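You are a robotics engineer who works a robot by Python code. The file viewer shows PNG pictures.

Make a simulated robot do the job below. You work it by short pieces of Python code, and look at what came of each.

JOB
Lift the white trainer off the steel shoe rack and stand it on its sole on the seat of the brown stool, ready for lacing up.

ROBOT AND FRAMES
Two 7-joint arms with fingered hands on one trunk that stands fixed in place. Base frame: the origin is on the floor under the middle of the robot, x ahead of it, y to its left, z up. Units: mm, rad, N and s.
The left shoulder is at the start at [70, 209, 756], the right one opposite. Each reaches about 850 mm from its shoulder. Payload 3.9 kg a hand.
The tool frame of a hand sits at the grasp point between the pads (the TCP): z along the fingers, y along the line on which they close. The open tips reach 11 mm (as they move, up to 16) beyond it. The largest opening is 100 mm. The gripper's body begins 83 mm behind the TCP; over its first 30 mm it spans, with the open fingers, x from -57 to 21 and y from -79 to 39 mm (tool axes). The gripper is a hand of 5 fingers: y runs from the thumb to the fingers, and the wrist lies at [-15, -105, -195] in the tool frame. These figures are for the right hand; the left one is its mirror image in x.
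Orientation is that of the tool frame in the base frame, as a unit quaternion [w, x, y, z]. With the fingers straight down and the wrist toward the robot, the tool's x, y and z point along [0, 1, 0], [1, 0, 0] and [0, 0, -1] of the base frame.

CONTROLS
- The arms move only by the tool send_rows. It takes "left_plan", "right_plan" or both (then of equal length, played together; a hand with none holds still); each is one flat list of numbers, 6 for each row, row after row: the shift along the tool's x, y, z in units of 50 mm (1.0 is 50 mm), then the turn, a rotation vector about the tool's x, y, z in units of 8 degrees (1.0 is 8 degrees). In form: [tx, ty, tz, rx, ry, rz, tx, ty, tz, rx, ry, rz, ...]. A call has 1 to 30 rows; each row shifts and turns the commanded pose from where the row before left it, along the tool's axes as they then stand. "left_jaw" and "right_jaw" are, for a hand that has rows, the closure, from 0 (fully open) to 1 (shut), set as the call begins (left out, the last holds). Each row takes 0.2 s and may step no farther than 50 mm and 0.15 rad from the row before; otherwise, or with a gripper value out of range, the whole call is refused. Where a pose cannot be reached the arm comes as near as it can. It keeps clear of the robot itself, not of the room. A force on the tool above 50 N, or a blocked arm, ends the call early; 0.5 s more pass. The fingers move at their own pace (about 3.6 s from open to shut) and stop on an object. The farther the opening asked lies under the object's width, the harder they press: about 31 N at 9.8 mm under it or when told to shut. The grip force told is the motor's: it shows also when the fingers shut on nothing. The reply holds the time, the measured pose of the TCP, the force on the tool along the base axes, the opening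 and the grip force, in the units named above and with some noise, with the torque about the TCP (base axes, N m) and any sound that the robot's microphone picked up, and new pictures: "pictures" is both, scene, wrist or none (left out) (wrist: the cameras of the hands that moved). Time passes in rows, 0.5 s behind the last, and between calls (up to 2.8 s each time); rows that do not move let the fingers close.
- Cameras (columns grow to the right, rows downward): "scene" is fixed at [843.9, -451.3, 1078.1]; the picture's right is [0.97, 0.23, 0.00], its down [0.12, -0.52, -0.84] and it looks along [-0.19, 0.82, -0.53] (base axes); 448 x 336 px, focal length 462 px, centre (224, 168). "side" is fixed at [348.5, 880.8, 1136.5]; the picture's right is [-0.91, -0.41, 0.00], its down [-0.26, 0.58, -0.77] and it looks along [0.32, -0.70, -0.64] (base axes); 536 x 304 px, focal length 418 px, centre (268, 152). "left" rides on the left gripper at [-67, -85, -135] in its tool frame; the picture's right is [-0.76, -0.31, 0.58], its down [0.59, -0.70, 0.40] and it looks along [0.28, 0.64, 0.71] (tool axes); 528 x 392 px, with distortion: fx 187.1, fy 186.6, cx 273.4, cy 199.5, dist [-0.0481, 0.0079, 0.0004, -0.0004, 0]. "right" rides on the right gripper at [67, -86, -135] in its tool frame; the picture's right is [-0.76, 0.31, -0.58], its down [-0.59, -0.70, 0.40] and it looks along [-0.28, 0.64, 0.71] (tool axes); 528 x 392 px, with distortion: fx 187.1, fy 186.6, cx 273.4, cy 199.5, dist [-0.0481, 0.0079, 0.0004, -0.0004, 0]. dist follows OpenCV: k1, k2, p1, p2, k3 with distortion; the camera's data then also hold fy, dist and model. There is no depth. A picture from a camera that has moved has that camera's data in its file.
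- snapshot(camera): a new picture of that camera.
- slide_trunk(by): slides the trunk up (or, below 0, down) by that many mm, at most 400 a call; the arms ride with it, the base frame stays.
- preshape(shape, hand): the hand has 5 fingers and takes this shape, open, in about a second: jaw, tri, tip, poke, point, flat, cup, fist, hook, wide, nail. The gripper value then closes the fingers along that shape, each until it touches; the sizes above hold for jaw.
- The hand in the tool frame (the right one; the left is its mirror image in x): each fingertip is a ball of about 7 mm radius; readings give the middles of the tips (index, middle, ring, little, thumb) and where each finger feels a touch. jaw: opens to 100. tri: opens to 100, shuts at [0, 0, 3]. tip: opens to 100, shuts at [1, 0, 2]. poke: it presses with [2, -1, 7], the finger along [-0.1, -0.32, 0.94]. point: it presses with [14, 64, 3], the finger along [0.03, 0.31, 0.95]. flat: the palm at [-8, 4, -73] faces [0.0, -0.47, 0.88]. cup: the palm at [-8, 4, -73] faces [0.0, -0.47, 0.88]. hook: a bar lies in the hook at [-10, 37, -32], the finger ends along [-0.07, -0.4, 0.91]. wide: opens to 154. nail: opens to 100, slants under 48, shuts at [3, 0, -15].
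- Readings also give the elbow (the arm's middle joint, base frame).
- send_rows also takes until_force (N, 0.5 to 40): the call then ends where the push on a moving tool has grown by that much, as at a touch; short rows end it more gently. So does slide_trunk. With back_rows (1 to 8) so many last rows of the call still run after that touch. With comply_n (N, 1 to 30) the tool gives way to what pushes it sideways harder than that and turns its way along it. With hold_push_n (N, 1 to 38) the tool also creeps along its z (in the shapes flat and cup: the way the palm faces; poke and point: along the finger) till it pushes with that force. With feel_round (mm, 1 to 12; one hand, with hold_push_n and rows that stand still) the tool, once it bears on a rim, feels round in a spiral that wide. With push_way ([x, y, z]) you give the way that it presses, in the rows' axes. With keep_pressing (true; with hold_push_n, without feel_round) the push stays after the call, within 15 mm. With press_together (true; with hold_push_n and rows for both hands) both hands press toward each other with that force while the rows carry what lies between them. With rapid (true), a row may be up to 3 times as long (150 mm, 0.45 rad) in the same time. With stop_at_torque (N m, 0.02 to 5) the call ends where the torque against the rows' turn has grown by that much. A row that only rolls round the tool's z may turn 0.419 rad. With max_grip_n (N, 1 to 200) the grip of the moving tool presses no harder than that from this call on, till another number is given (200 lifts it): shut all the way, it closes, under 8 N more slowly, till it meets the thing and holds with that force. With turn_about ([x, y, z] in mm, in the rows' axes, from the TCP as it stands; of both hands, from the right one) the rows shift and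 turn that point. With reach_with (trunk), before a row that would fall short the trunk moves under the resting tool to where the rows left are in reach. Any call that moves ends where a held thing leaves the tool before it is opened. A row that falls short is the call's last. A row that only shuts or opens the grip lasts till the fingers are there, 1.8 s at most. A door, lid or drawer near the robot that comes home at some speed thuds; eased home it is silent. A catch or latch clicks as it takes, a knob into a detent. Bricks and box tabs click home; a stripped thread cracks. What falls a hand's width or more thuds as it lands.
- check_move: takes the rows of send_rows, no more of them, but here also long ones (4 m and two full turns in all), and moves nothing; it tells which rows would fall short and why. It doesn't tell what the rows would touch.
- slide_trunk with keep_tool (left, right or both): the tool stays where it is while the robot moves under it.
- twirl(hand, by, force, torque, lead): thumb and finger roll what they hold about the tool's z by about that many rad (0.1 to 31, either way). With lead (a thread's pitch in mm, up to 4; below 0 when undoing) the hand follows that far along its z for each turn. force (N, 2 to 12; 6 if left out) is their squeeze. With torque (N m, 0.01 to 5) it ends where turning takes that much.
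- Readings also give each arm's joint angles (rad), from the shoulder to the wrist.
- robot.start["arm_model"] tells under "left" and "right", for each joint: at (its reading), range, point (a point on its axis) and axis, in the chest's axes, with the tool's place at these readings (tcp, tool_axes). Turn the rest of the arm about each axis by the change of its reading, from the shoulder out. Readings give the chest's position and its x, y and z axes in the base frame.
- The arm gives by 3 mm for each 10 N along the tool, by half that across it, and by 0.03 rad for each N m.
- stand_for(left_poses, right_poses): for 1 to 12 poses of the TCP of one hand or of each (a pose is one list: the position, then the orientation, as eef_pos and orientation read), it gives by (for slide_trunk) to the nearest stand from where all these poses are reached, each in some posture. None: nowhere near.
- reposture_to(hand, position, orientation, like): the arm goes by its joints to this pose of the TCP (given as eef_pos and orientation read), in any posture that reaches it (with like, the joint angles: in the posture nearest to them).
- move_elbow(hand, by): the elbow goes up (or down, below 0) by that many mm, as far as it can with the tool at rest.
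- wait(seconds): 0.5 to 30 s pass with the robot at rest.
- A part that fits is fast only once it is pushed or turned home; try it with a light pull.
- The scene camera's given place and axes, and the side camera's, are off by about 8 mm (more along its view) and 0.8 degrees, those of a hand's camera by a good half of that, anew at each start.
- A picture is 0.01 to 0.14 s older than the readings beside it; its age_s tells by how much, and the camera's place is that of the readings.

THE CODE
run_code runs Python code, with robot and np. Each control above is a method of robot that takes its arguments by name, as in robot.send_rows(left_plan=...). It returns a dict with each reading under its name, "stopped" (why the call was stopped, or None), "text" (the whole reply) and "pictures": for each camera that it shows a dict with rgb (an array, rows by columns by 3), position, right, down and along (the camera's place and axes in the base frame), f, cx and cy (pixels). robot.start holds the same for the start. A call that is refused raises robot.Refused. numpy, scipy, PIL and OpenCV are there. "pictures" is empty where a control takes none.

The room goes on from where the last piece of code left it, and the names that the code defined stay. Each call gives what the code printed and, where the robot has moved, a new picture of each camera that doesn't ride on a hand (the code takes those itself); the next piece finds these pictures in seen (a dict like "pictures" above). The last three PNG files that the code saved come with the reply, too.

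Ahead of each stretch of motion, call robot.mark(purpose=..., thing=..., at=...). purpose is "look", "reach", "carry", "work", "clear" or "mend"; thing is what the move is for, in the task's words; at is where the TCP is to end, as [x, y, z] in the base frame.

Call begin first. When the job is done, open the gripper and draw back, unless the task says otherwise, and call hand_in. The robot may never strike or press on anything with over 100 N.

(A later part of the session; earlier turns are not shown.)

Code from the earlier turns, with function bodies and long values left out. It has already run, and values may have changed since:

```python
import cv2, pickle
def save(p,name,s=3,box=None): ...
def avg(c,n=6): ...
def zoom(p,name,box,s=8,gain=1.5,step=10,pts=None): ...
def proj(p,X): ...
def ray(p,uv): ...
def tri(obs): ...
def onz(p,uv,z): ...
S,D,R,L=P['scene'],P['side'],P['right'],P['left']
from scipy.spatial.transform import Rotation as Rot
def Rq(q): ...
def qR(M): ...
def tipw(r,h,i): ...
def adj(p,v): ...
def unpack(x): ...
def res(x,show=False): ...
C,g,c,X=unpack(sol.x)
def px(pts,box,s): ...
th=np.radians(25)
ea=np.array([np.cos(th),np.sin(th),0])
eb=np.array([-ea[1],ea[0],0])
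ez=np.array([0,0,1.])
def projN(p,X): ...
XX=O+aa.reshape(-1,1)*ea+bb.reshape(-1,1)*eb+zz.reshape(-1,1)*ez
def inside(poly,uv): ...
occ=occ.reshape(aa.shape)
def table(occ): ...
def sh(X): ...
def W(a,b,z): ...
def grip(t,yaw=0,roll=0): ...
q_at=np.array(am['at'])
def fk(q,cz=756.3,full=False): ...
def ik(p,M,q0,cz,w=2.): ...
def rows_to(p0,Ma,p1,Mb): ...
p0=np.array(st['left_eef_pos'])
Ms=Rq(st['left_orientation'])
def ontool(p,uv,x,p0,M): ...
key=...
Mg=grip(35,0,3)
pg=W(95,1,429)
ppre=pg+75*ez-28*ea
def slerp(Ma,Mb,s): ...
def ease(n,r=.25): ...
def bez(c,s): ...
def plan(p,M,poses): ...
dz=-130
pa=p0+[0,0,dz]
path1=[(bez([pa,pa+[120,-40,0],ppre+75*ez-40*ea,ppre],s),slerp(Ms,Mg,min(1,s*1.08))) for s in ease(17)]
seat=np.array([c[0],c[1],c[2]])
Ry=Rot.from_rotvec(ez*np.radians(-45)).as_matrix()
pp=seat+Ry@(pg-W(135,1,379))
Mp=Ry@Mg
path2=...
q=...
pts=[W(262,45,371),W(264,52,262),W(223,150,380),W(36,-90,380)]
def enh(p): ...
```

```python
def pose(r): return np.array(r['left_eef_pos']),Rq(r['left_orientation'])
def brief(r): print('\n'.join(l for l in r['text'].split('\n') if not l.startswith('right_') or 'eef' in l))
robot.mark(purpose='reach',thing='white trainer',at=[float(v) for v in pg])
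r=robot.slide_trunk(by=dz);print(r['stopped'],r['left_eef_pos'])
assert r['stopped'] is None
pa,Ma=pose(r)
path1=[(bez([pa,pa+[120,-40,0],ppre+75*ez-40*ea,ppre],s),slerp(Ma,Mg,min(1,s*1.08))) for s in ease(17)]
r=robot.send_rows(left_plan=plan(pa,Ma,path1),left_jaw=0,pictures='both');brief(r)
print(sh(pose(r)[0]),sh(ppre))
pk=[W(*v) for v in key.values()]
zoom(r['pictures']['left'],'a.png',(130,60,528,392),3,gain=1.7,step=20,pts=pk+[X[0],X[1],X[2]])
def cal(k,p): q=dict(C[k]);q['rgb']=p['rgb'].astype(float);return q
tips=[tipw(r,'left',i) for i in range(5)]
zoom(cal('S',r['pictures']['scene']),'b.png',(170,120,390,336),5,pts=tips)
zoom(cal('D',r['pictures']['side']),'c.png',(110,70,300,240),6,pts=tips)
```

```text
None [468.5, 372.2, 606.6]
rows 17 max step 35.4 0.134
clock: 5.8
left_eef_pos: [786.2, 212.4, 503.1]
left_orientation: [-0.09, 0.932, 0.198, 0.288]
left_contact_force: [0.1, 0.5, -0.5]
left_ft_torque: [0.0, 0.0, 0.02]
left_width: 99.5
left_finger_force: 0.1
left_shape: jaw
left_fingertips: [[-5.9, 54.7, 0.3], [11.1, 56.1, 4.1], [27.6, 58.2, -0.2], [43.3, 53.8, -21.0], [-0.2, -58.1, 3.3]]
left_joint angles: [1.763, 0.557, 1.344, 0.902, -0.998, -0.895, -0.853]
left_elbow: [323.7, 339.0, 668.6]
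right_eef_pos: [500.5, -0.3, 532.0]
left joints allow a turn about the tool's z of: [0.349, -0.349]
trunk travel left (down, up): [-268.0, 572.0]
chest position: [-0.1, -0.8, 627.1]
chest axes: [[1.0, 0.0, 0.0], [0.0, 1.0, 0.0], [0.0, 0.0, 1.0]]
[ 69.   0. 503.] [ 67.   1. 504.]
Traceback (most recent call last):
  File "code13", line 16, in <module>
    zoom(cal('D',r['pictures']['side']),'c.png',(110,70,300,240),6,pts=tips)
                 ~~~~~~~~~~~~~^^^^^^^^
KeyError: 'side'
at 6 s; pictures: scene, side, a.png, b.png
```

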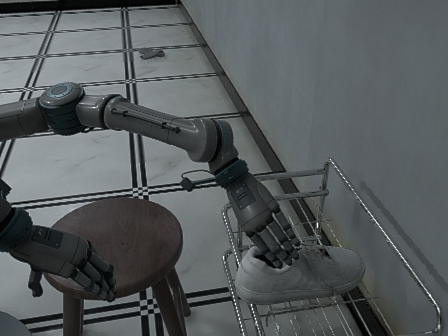

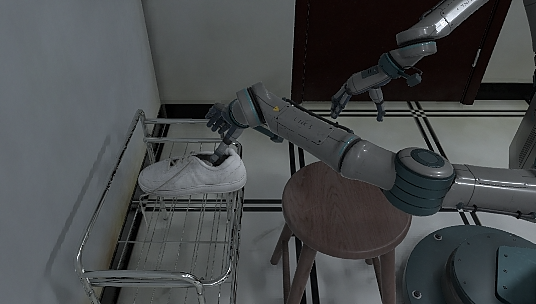

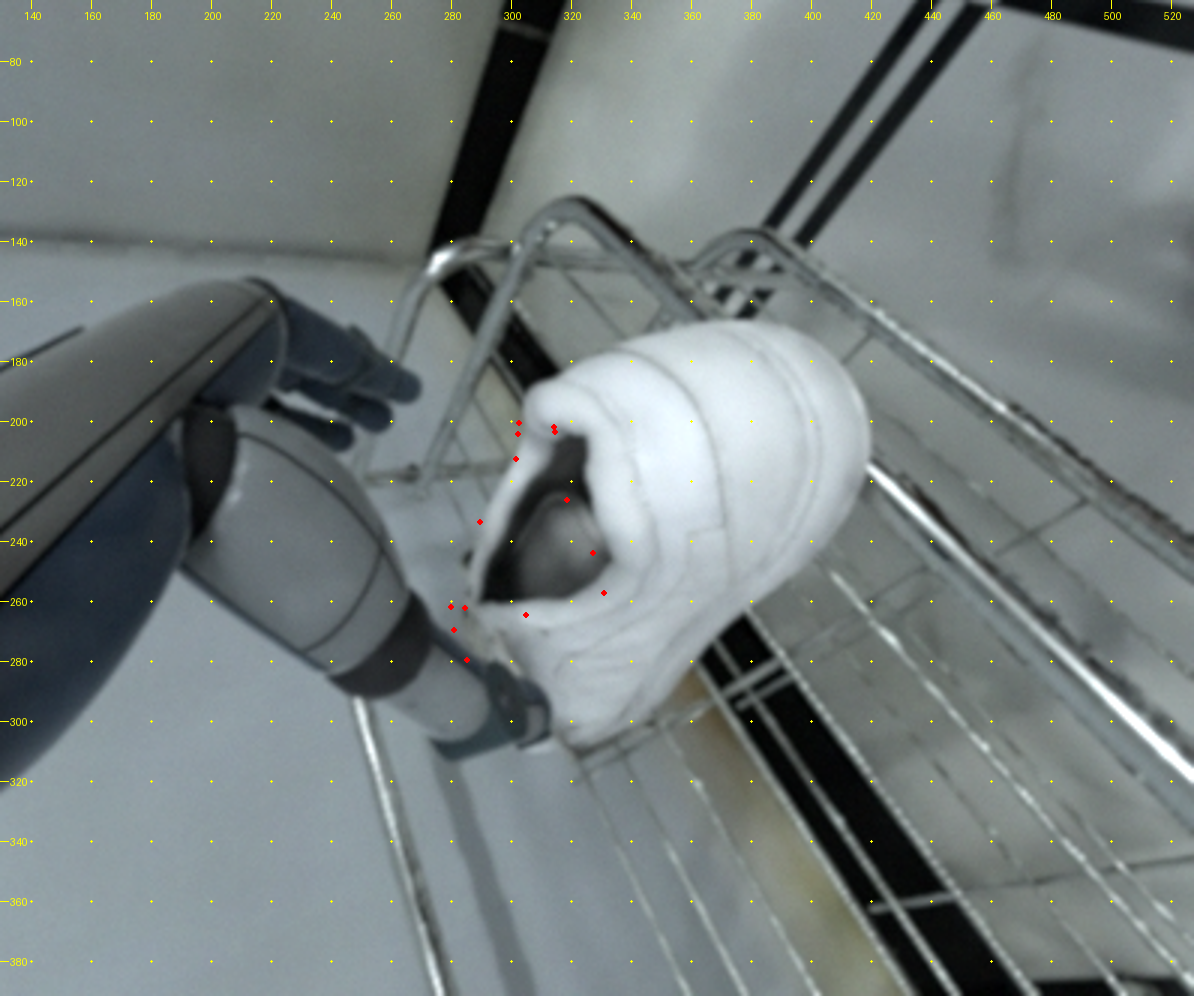

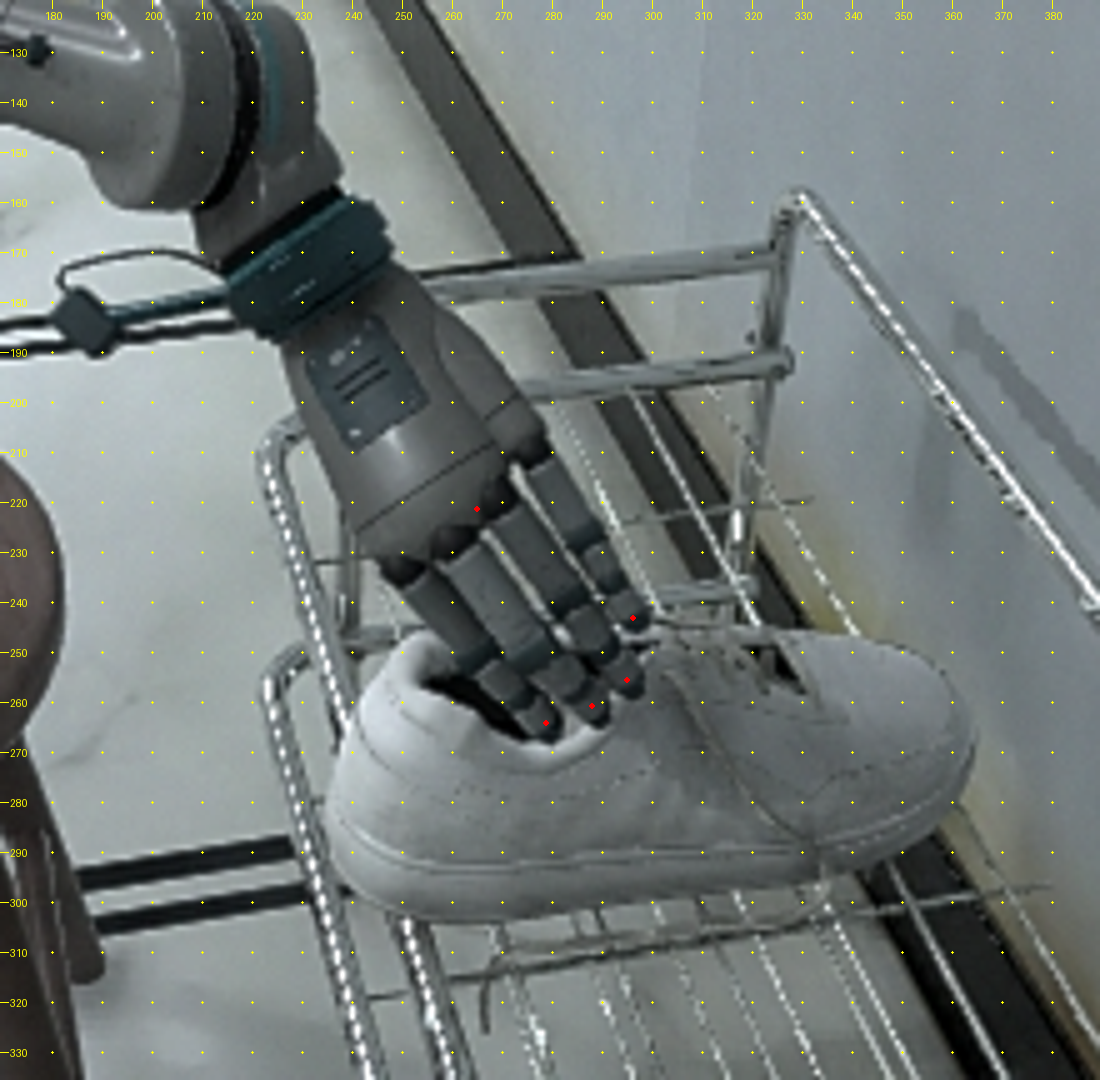

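```python
L2=avg('left')
for n,ob in [('front',[(C['S'],(300,248.5)),(C['D'],(192,155)),(L2,(289,260.5))]),('back',[(C['S'],(253,256)),(C['D'],(230,155)),(L2,(321,203))]),('lowL',[(C['D'],(214,166)),(C['R'],(228,127.5)),(L2,(331,250))])]:
    x_,e=tri(ob);print(n,sh(x_),e)
sil2=px([(525,395),(560,375),(610,347),(680,325),(740,318),(800,335),(850,380),(872,440),(860,500),(820,555),(750,610),(700,655),(660,700),(620,735),(575,748),(500,740),(440,660),(462,590),(475,530),(505,465),(525,425)],(130,60),3)
occ2=occ&inside(sil2,projN(L2,XX)).reshape(occ.shape);table(occ2)
```

```text
front [126.   1. 471.] [1.6, 3.2, 4.1]
back [ 32.  -1. 472.] [1.2, 2.1, 2.5]
lowL [ 71.  24. 456.] [2.5, 1.5, 3.6]
10  380:-10,18 390:-22,30 400:-28,34 410:-30,28 420:-28,24 430:-24,18 440:-20,14 450:-10,8 460:0,2 470:- 480:-
20  380:-24,26 390:-30,34 400:-34,40 410:-36,42 420:-36,42 430:-32,36 440:-30,28 450:-26,22 460:-20,16 470:-12,10 480:-2,4
40  380:-38,34 390:-38,40 400:-40,44 410:-40,44 420:-40,44 430:-40,42 440:-40,42 450:-36,40 460:-32,38 470:-24,28 480:-10,18
60  380:-42,36 390:-44,42 400:-42,46 410:-42,46 420:-42,44 430:-42,42 440:-40,42 450:-40,40 460:-28,32 470:-18,20 480:-8,8
80  380:-42,36 390:-44,44 400:-44,46 410:-44,44 420:-44,44 430:-44,42 440:-42,44 450:-38,40 460:-28,30 470:-18,18 480:-8,8
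100  380:-42,38 390:-46,46 400:-46,46 410:-46,44 420:-46,46 430:-44,46 440:-44,48 450:-36,40 460:-26,30 470:-16,20 480:-2,8
120  380:-42,40 390:-48,48 400:-48,46 410:-48,48 420:-46,50 430:-46,50 440:-42,50 450:-34,38 460:-22,28 470:-8,16 480:4,4
140  380:-44,42 390:-50,50 400:-50,52 410:-50,52 420:-46,52 430:-44,52 440:-36,46 450:-26,34 460:-14,22 470:-2,10 480:-
160  380:-46,46 390:-52,52 400:-50,54 410:-46,52 420:-44,52 430:-38,50 440:-30,40 450:-22,28 460:-10,16 470:2,6 480:-
200  380:-46,46 390:-48,50 400:-44,52 410:-40,50 420:-38,46 430:-32,42 440:-24,32 450:-12,12 460:- 470:- 480:-
240  380:-32,36 390:-38,42 400:-38,38 410:-32,34 420:-22,30 430:-2,0 440:- 450:- 460:- 470:- 480:-
at 6 s; pictures: none, as the robot has not moved
```

```python
pg=W(96,1.5,428)
robot.mark(purpose='reach',thing='white trainer',at=[float(v) for v in pg])
pa,Ma=pose(r)
r=robot.send_rows(left_plan=plan(pa,Ma,[(pa+(pg-pa)*s,slerp(Ma,Mg,s)) for s in np.linspace(0,1,9)[1:]]),until_force=6,pictures='both');brief(r)
print(sh(pose(r)[0]))
def views(r,bs=(170,150,390,336),bd=(110,70,300,240),ss=5,sd=6):
    zoom(avg('left',3),'a.png',(130,20,528,392),3,gain=1.6,step=20)
    zoom(avg('scene',3),'b.png',bs,ss);zoom(avg('side',3),'c.png',bd,sd)
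views(r)
```

```text
rows 8 max step 10.0 0.0
clock: 9.5
left_eef_pos: [809.1, 225.6, 429.5]
left_orientation: [-0.092, 0.933, 0.199, 0.287]
left_contact_force: [-0.2, 0.4, 0.3]
left_ft_torque: [-0.01, 0.0, 0.01]
left_width: 100.0
left_finger_force: 0.1
left_shape: jaw
left_fingertips: [[-5.9, 54.7, 0.3], [11.1, 56.1, 4.1], [27.6, 58.2, -0.2], [43.3, 53.8, -21.0], [-0.2, -58.1, 3.3]]
left_joint angles: [1.593, 0.442, 1.388, 0.642, -0.916, -0.822, -1.093]
left_elbow: [342.4, 307.1, 627.2]
right_eef_pos: [500.4, -0.3, 532.0]
left joints allow a turn about the tool's z of: [0.175, -0.349]
trunk travel left (down, up): [-268.0, 572.0]
chest position: [-0.1, -0.8, 627.1]
chest axes: [[1.0, 0.0, 0.0001], [0.0, 1.0, 0.0], [-0.0001, 0.0, 1.0]]
[ 95.   3. 430.]
at 9 s; pictures: scene, side, a.png, b.png, c.png
```

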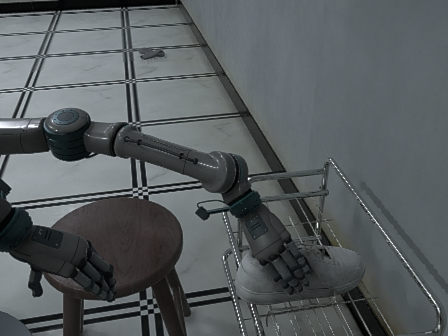

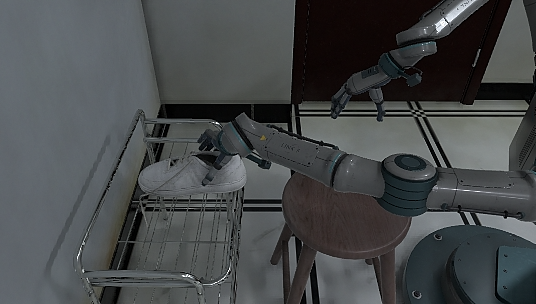

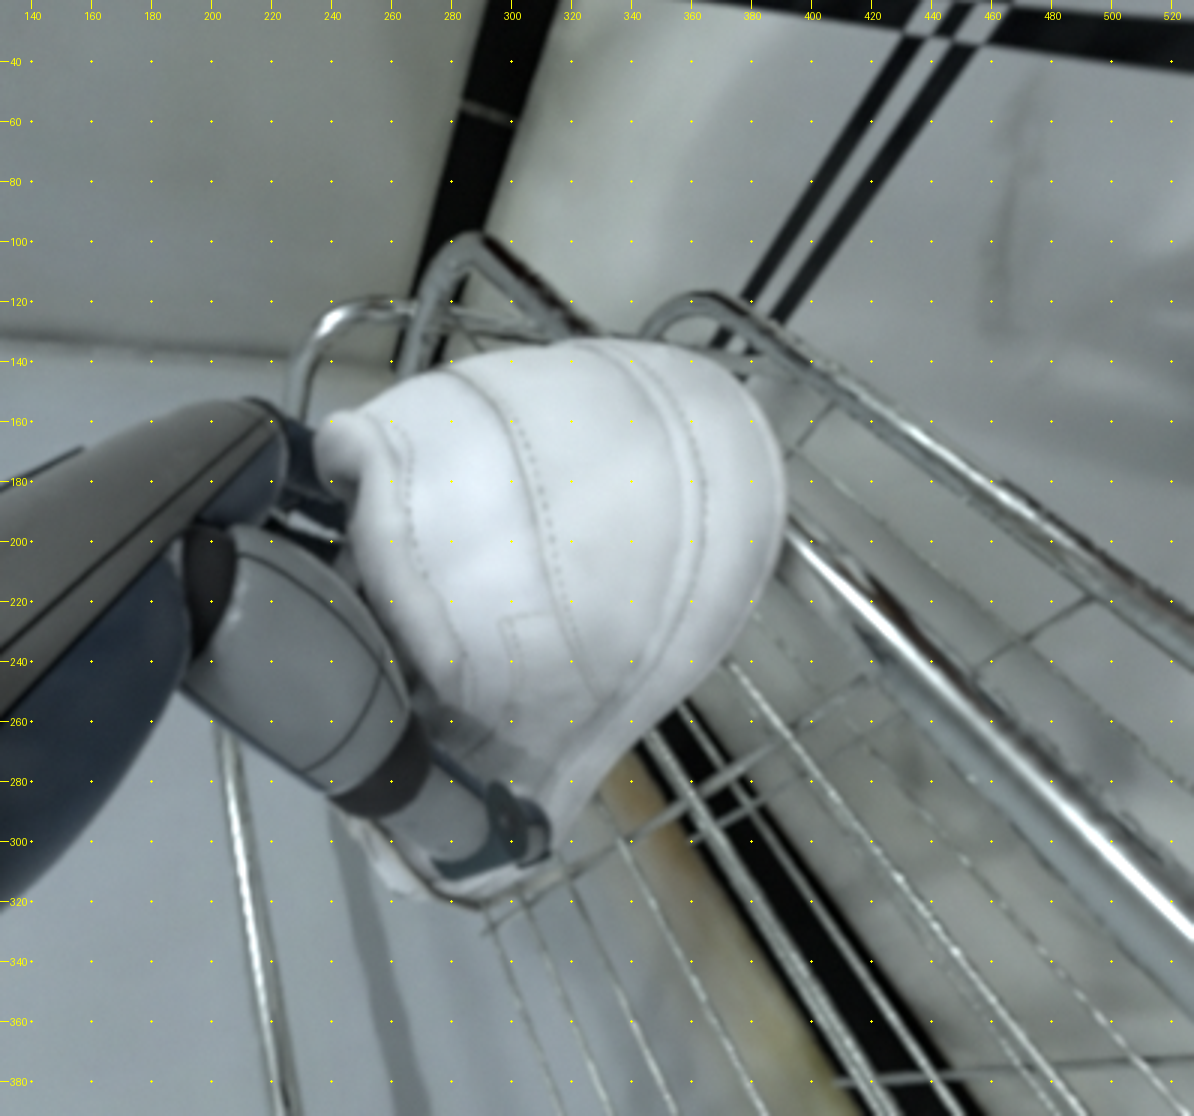

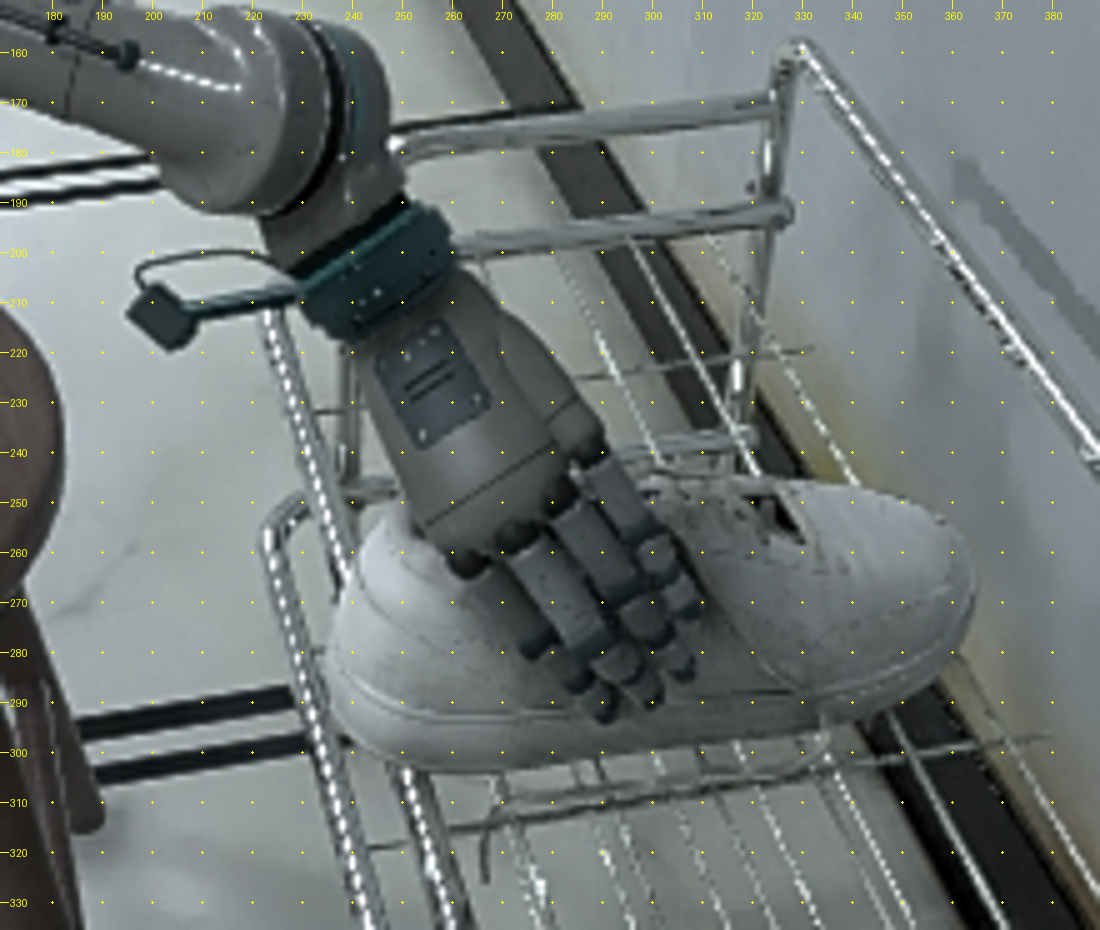

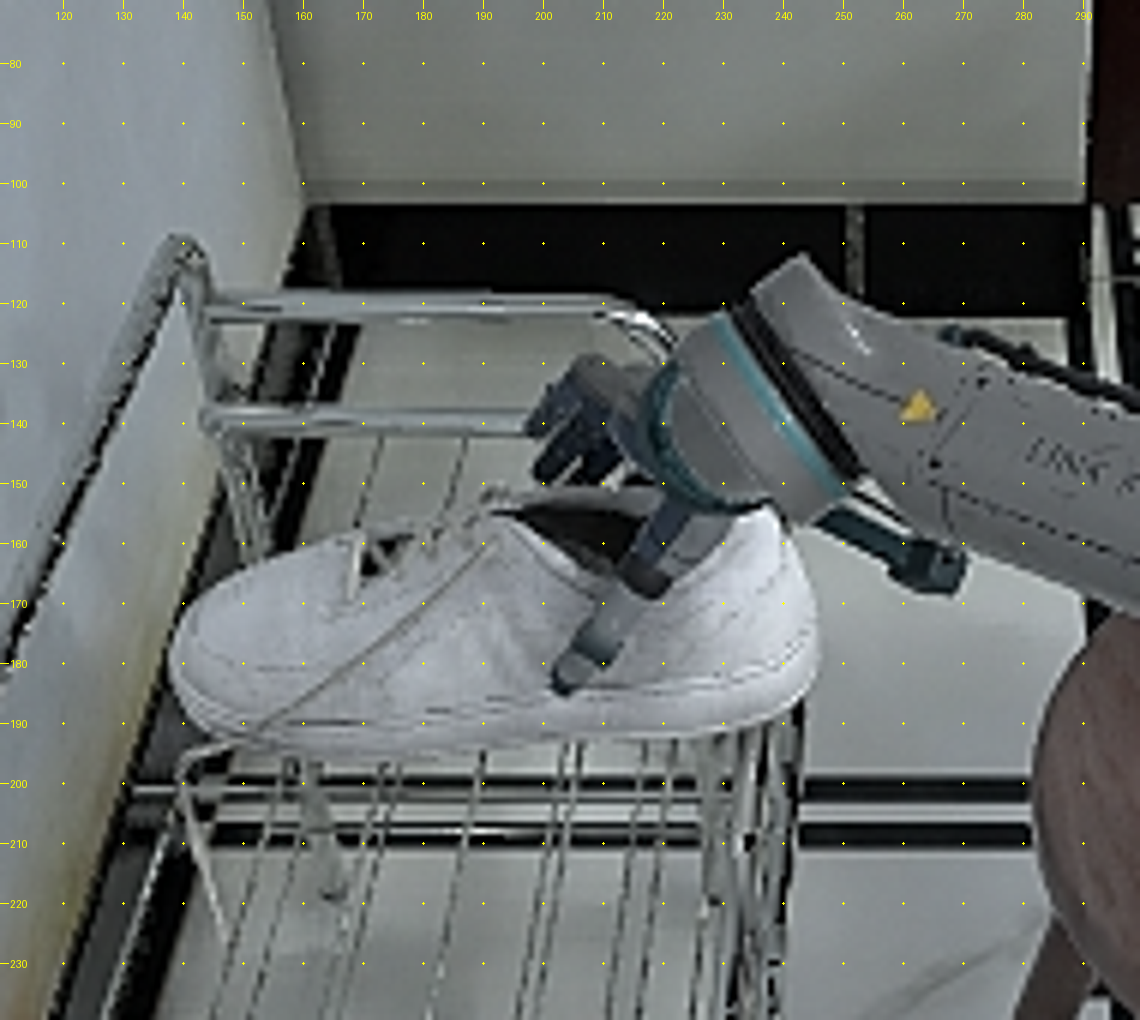

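```python
Lpre=avg('left')
r=robot.send_rows(left_plan=[0.]*6*3,left_jaw=0.55);brief(r)
views(r)
```

```text
clock: 11.2
left_eef_pos: [809.1, 225.7, 430.3]
left_orientation: [-0.096, 0.931, 0.202, 0.288]
left_contact_force: [-1.7, 0.4, 3.0]
left_mean force: [-0.59, -0.63, 0.97]
left_ft_torque: [0.28, 0.08, 0.27]
left_width: 70.1
left_finger_force: 31.1
left_shape: jaw
left_fingertips: [[-6.1, 45.6, 2.5], [10.7, 42.6, 4.1], [28.6, 39.4, 1.6], [42.5, 38.2, -13.5], [0.3, -45.2, 4.2]]
left_touch: [[-8.3, 39.8, -12.0], [10.3, 38.7, 4.9], [24.4, 33.7, 2.8], -, [0.5, -40.7, 5.2]]
left_joint angles: [1.6, 0.44, 1.375, 0.648, -0.927, -0.82, -1.075]
left_elbow: [340.9, 304.9, 629.3]
right_eef_pos: [500.2, -0.3, 532.2]
left joints allow a turn about the tool's z of: [0.175, -0.349]
trunk travel left (down, up): [-268.0, 572.0]
chest position: [-0.4, -0.9, 627.1]
chest axes: [[1.0, 0.0001, 0.0006], [-0.0001, 1.0, 0.0002], [-0.0006, -0.0002, 1.0]]
at 11 s; pictures: scene, side, a.png, b.png, c.png
```

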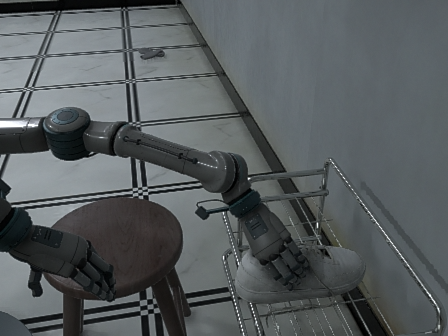

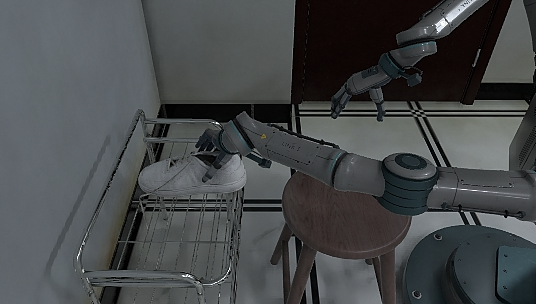

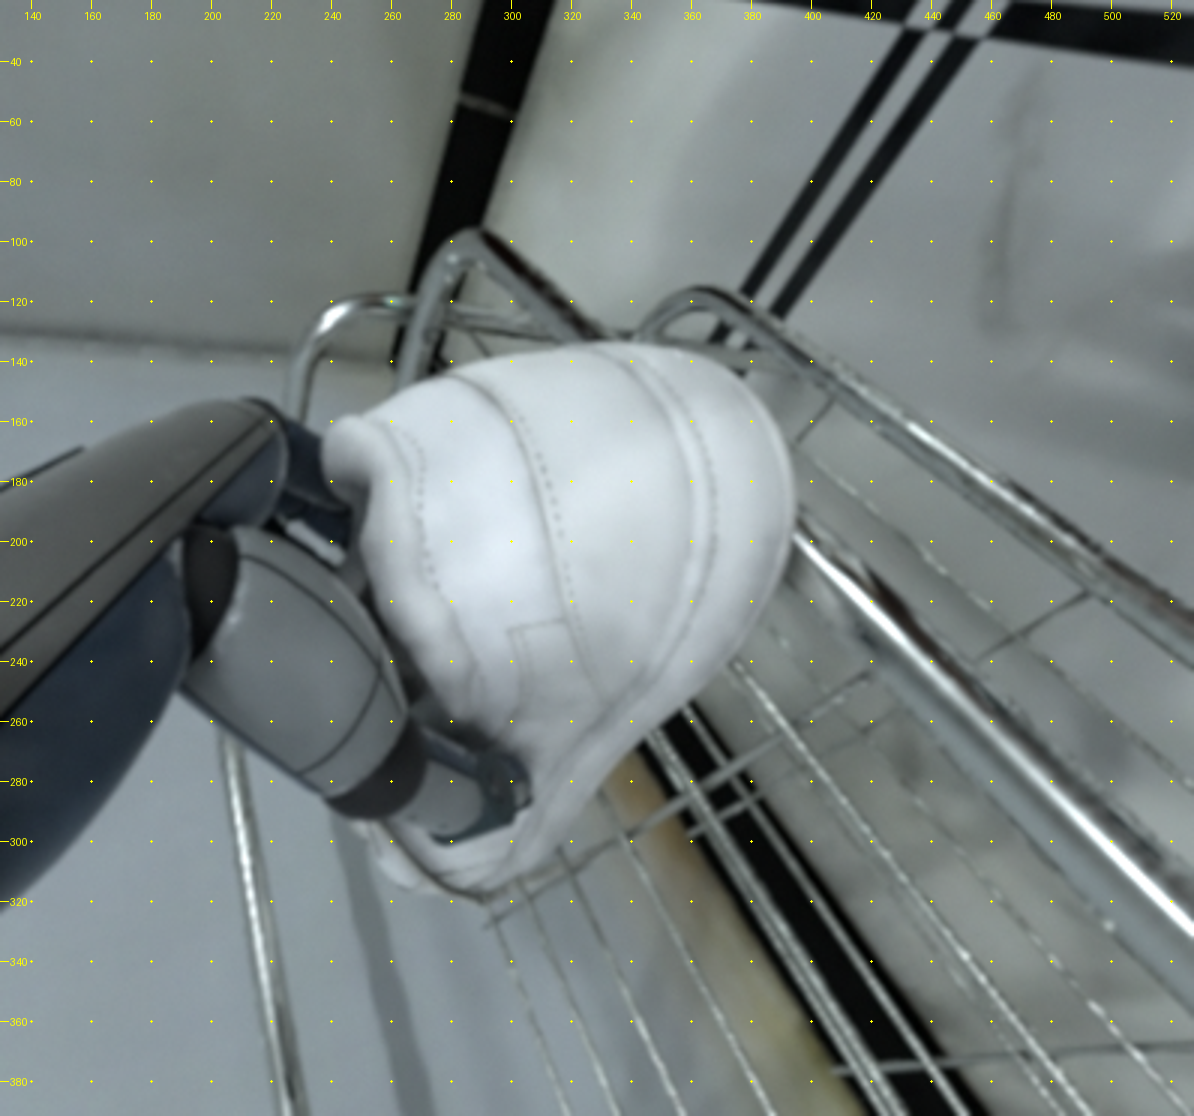

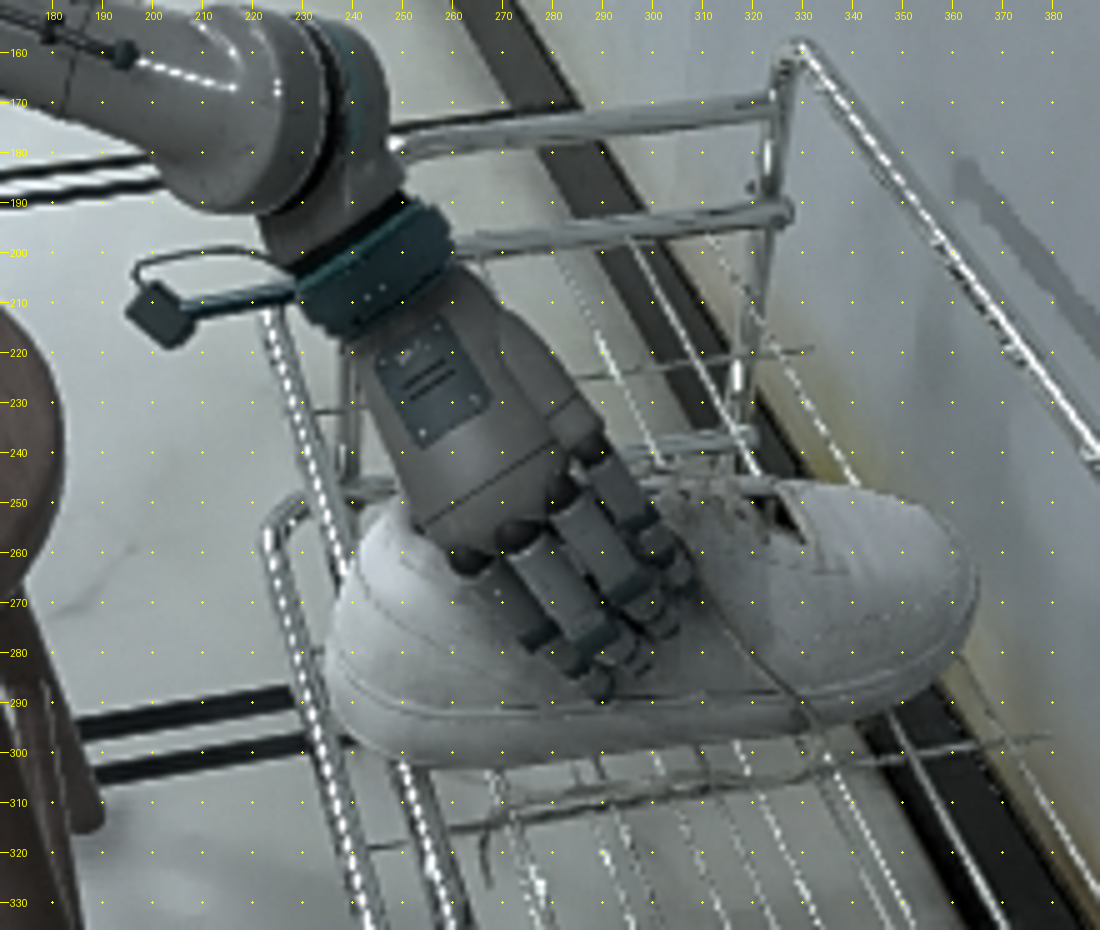

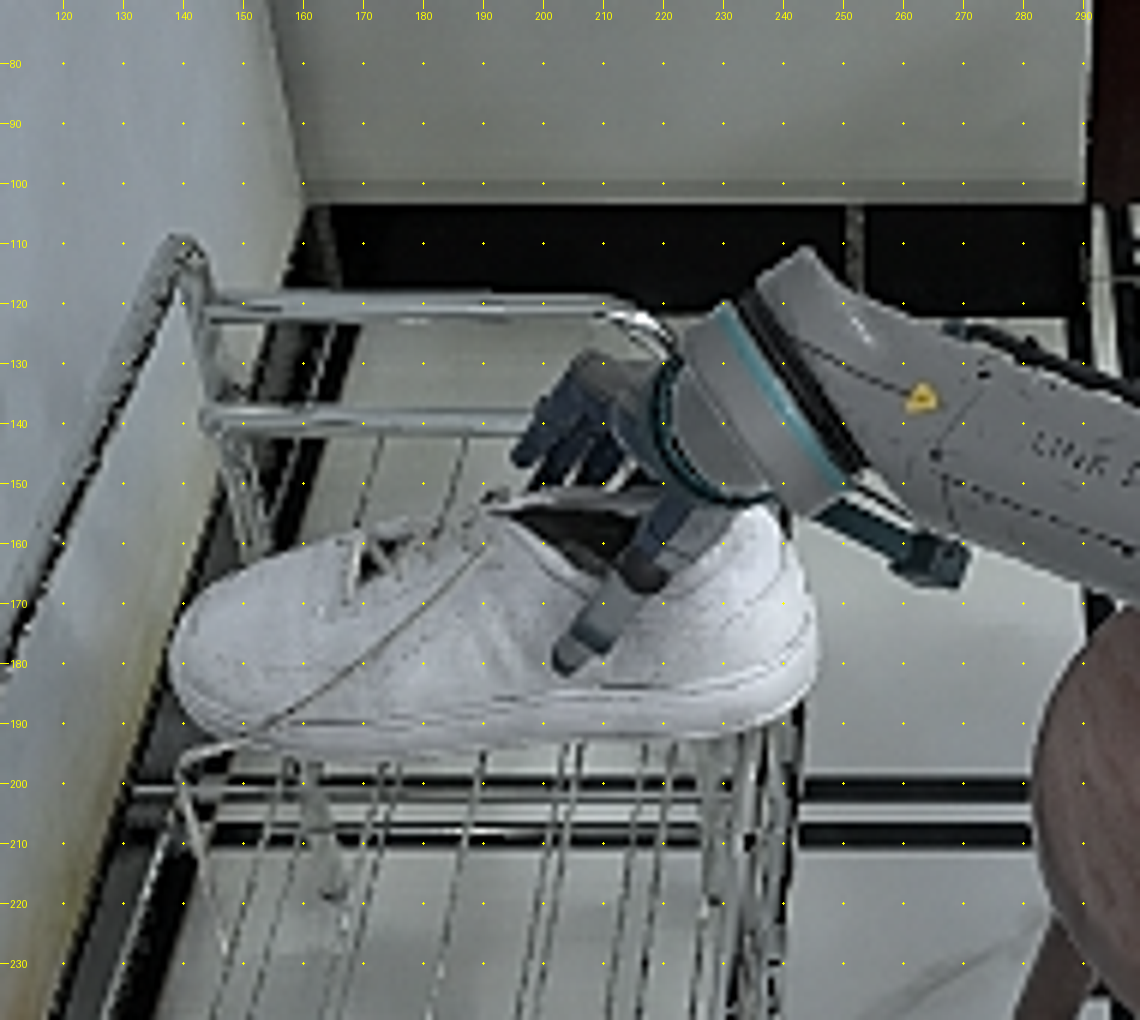

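```python
Lg=avg('left');pgm,Mgm=pose(r)
hd=np.radians(-15);Ry=Rot.from_rotvec(ez*(hd-th)).as_matrix();eh=Ry@ea
pp=seat+Ry@(pgm-W(134,1,379));Mp=Ry@Mg;print(pp)
robot.mark(purpose='carry',thing='white trainer',at=[float(v) for v in pp])
pl1=pg+60*ez-10*ea
r=robot.send_rows(left_plan=plan(pg,Mg,[(bez([pg,pg+30*ez,pl1],s),Mg) for s in ease(7,.35)]));brief(r)
views(r)
```

```text
[419.81429742 216.50609731 504.30783802]
rows 7 max step 13.3 0.0
clock: 13.1
left_eef_pos: [802.0, 219.0, 488.6]
left_orientation: [-0.09, 0.932, 0.2, 0.288]
left_contact_force: [0.1, 0.0, -4.4]
left_ft_torque: [-0.02, 0.09, 0.0]
left_width: 63.0
left_finger_force: 31.1
left_shape: jaw
left_fingertips: [[-7.3, 47.8, 3.3], [10.7, 42.6, 4.1], [27.3, 36.6, 1.6], [42.5, 38.2, -13.5], [-1.2, -43.9, 3.9]]
left_touch: [[-9.2, 39.2, -12.9], [9.9, 40.0, 4.6], [24.8, 32.1, 2.9], -, [-1.5, -40.0, 5.4]]
left_joint angles: [1.696, 0.492, 1.403, 0.75, -0.965, -0.918, -0.951]
left_elbow: [337.6, 318.5, 655.0]
right_eef_pos: [500.7, -0.3, 531.7]
left joints allow a turn about the tool's z of: [0.175, -0.349]
trunk travel left (down, up): [-268.0, 572.0]
chest position: [0.2, -0.7, 627.0]
chest axes: [[1.0, 0.0, -0.0007], [0.0, 1.0, -0.0001], [0.0007, 0.0001, 1.0]]
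at 13 s; pictures: scene, side, a.png, b.png, c.png
```

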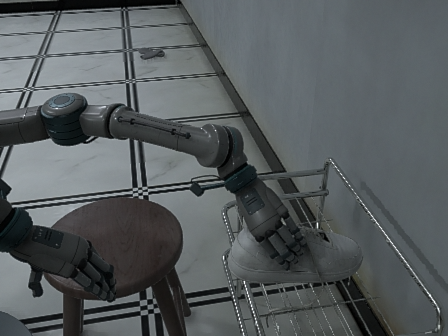

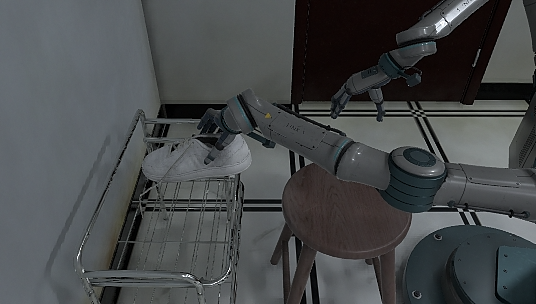

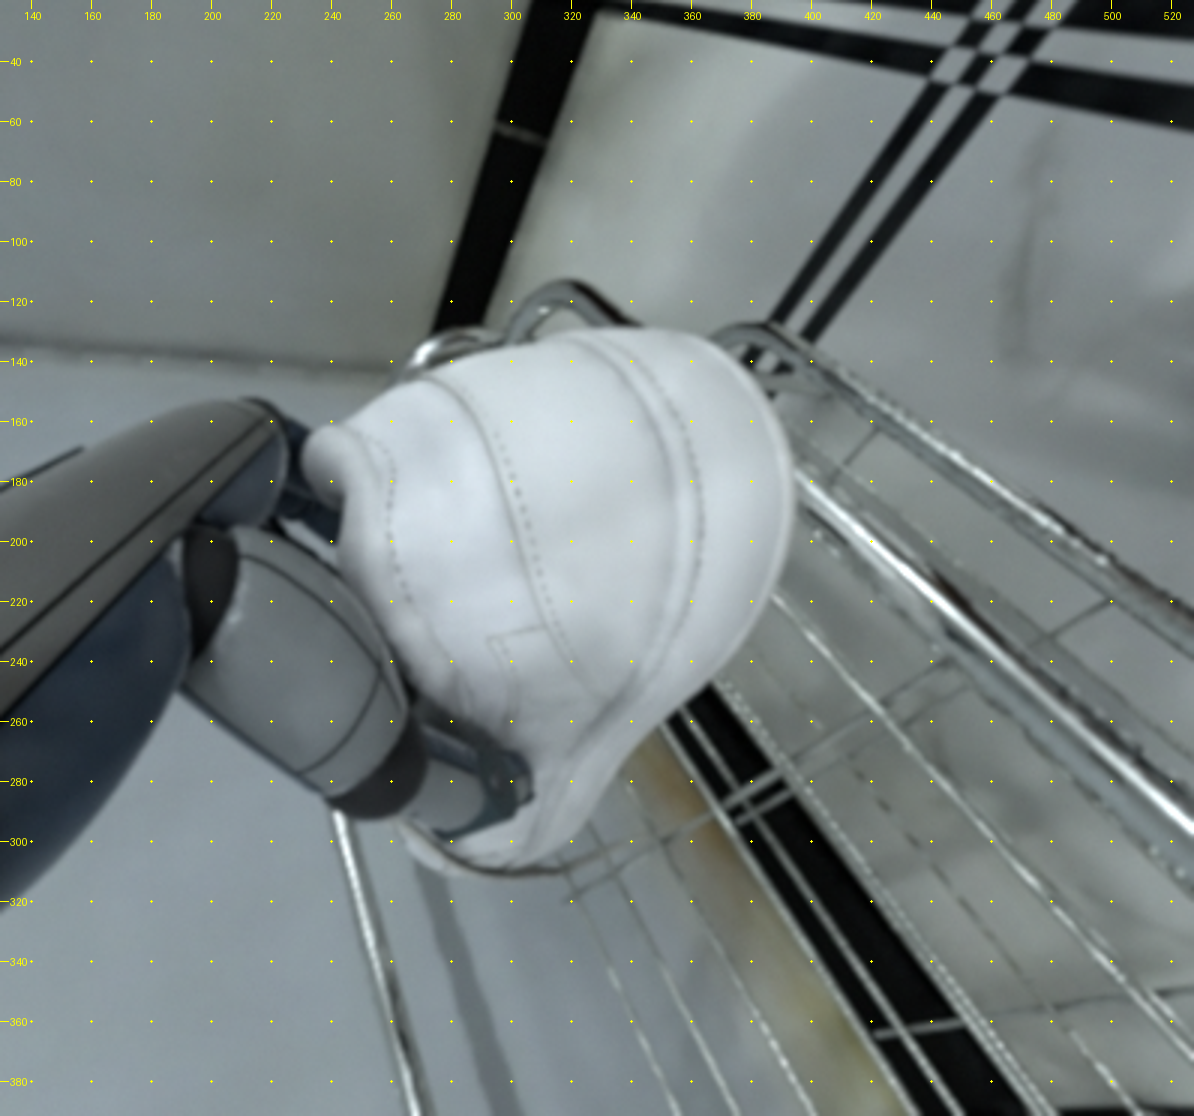

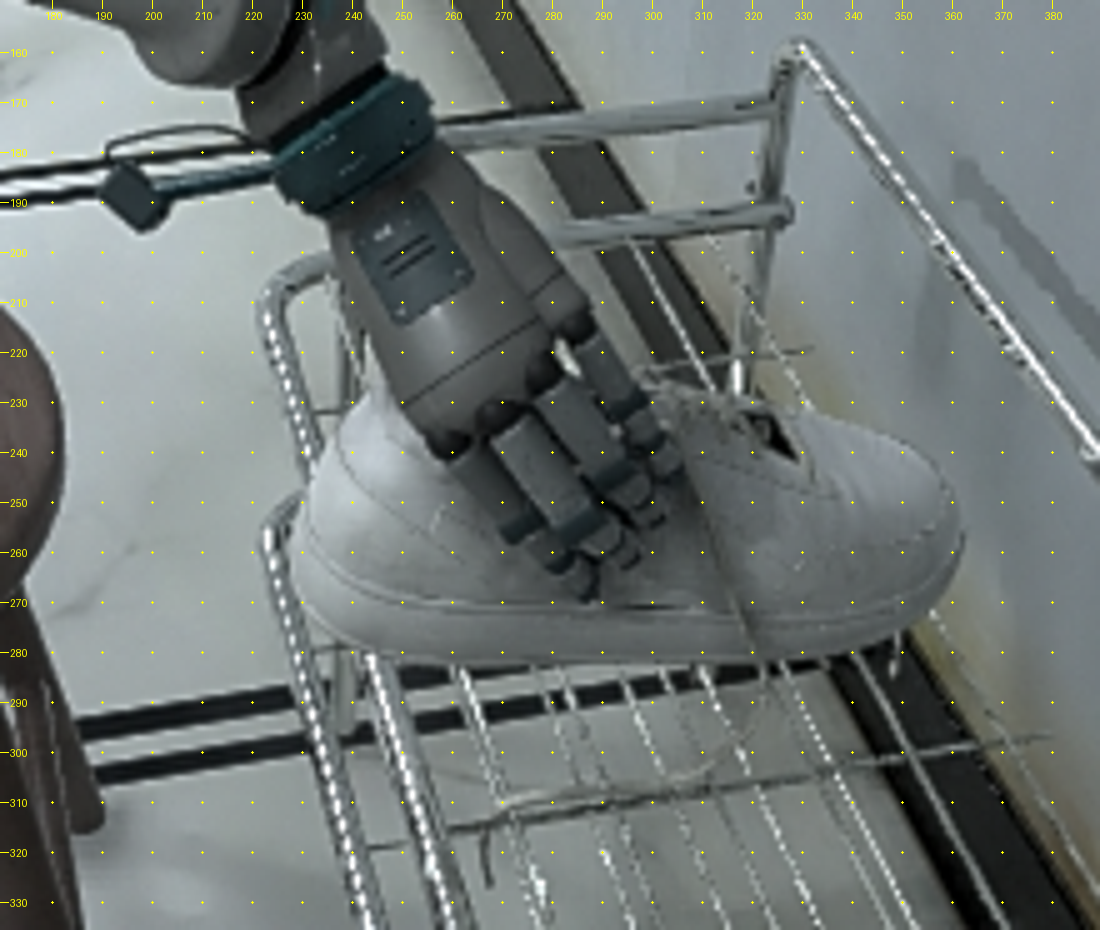

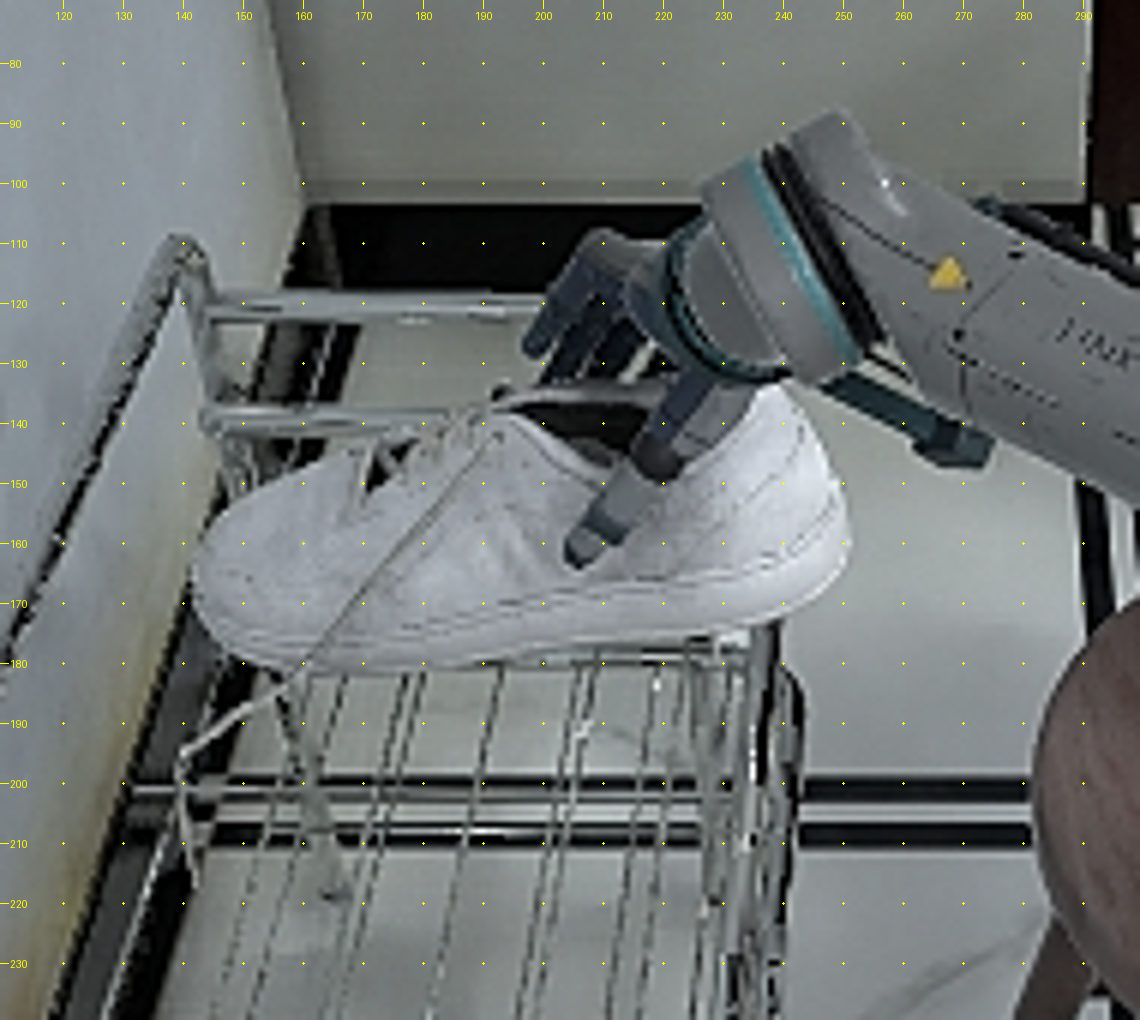

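```python
def T2(s,d): return sh(tri([(C['S'],s),(C['D'],d)])[0])
print('before',T2((364,266),(138,179)),T2((236,282),(246,176)),T2((329,253),(168.5,164)),T2((300,248.5),(192,155)))
print('now',T2((362.5,254),(141.5,167)),T2((228,256),(251,157)),T2((327,237),(170,149)))
def pitch(d): return Rot.from_rotvec(-eb*np.radians(d)).as_matrix()
M2=pitch(5.5)@Mg
pl2=W(45,-8,610)
r=robot.send_rows(left_plan=plan(pl1,Mg,[(bez([pl1,pl1+70*ez-12*ea,pl2],s),slerp(Mg,M2,s)) for s in ease(9,.3)]));brief(r)
views(r,(150,90,390,336),(110,30,310,240),4,5)
```

```text
before [274.   2. 396.] [ -1.   3. 406.] [189.   2. 448.] [126.   0. 474.]
now [260.  -2. 435.] [-16.   8. 473.] [178.  -0. 494.]
rows 9 max step 21.0 0.015
clock: 15.3
left_eef_pos: [768.1, 194.0, 611.2]
left_orientation: [-0.101, 0.918, 0.198, 0.329]
left_contact_force: [-0.2, 0.2, -4.1]
left_ft_torque: [-0.03, 0.07, 0.05]
left_width: 63.2
left_finger_force: 30.6
left_shape: jaw
left_fingertips: [[-7.3, 47.8, 3.3], [9.4, 42.8, 3.7], [27.3, 36.6, 1.6], [42.5, 38.2, -13.5], [-1.2, -43.9, 3.9]]
left_touch: [[-8.0, 38.6, -11.7], [9.3, 38.8, 5.1], [24.1, 31.9, 2.0], -, [-0.9, -40.2, 4.8]]
left_joint angles: [1.963, 0.588, 1.325, 1.038, -1.063, -0.981, -0.681]
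left_elbow: [310.3, 343.4, 718.0]
right_eef_pos: [500.7, -0.2, 531.7]
left joints allow a turn about the tool's z of: [0.524, -0.524]
trunk travel left (down, up): [-268.0, 572.0]
chest position: [0.2, -0.7, 626.7]
chest axes: [[1.0, 0.0, -0.0006], [0.0, 1.0, -0.0001], [0.0006, 0.0001, 1.0]]
at 16 s; pictures: scene, side, a.png, b.png, c.png
```

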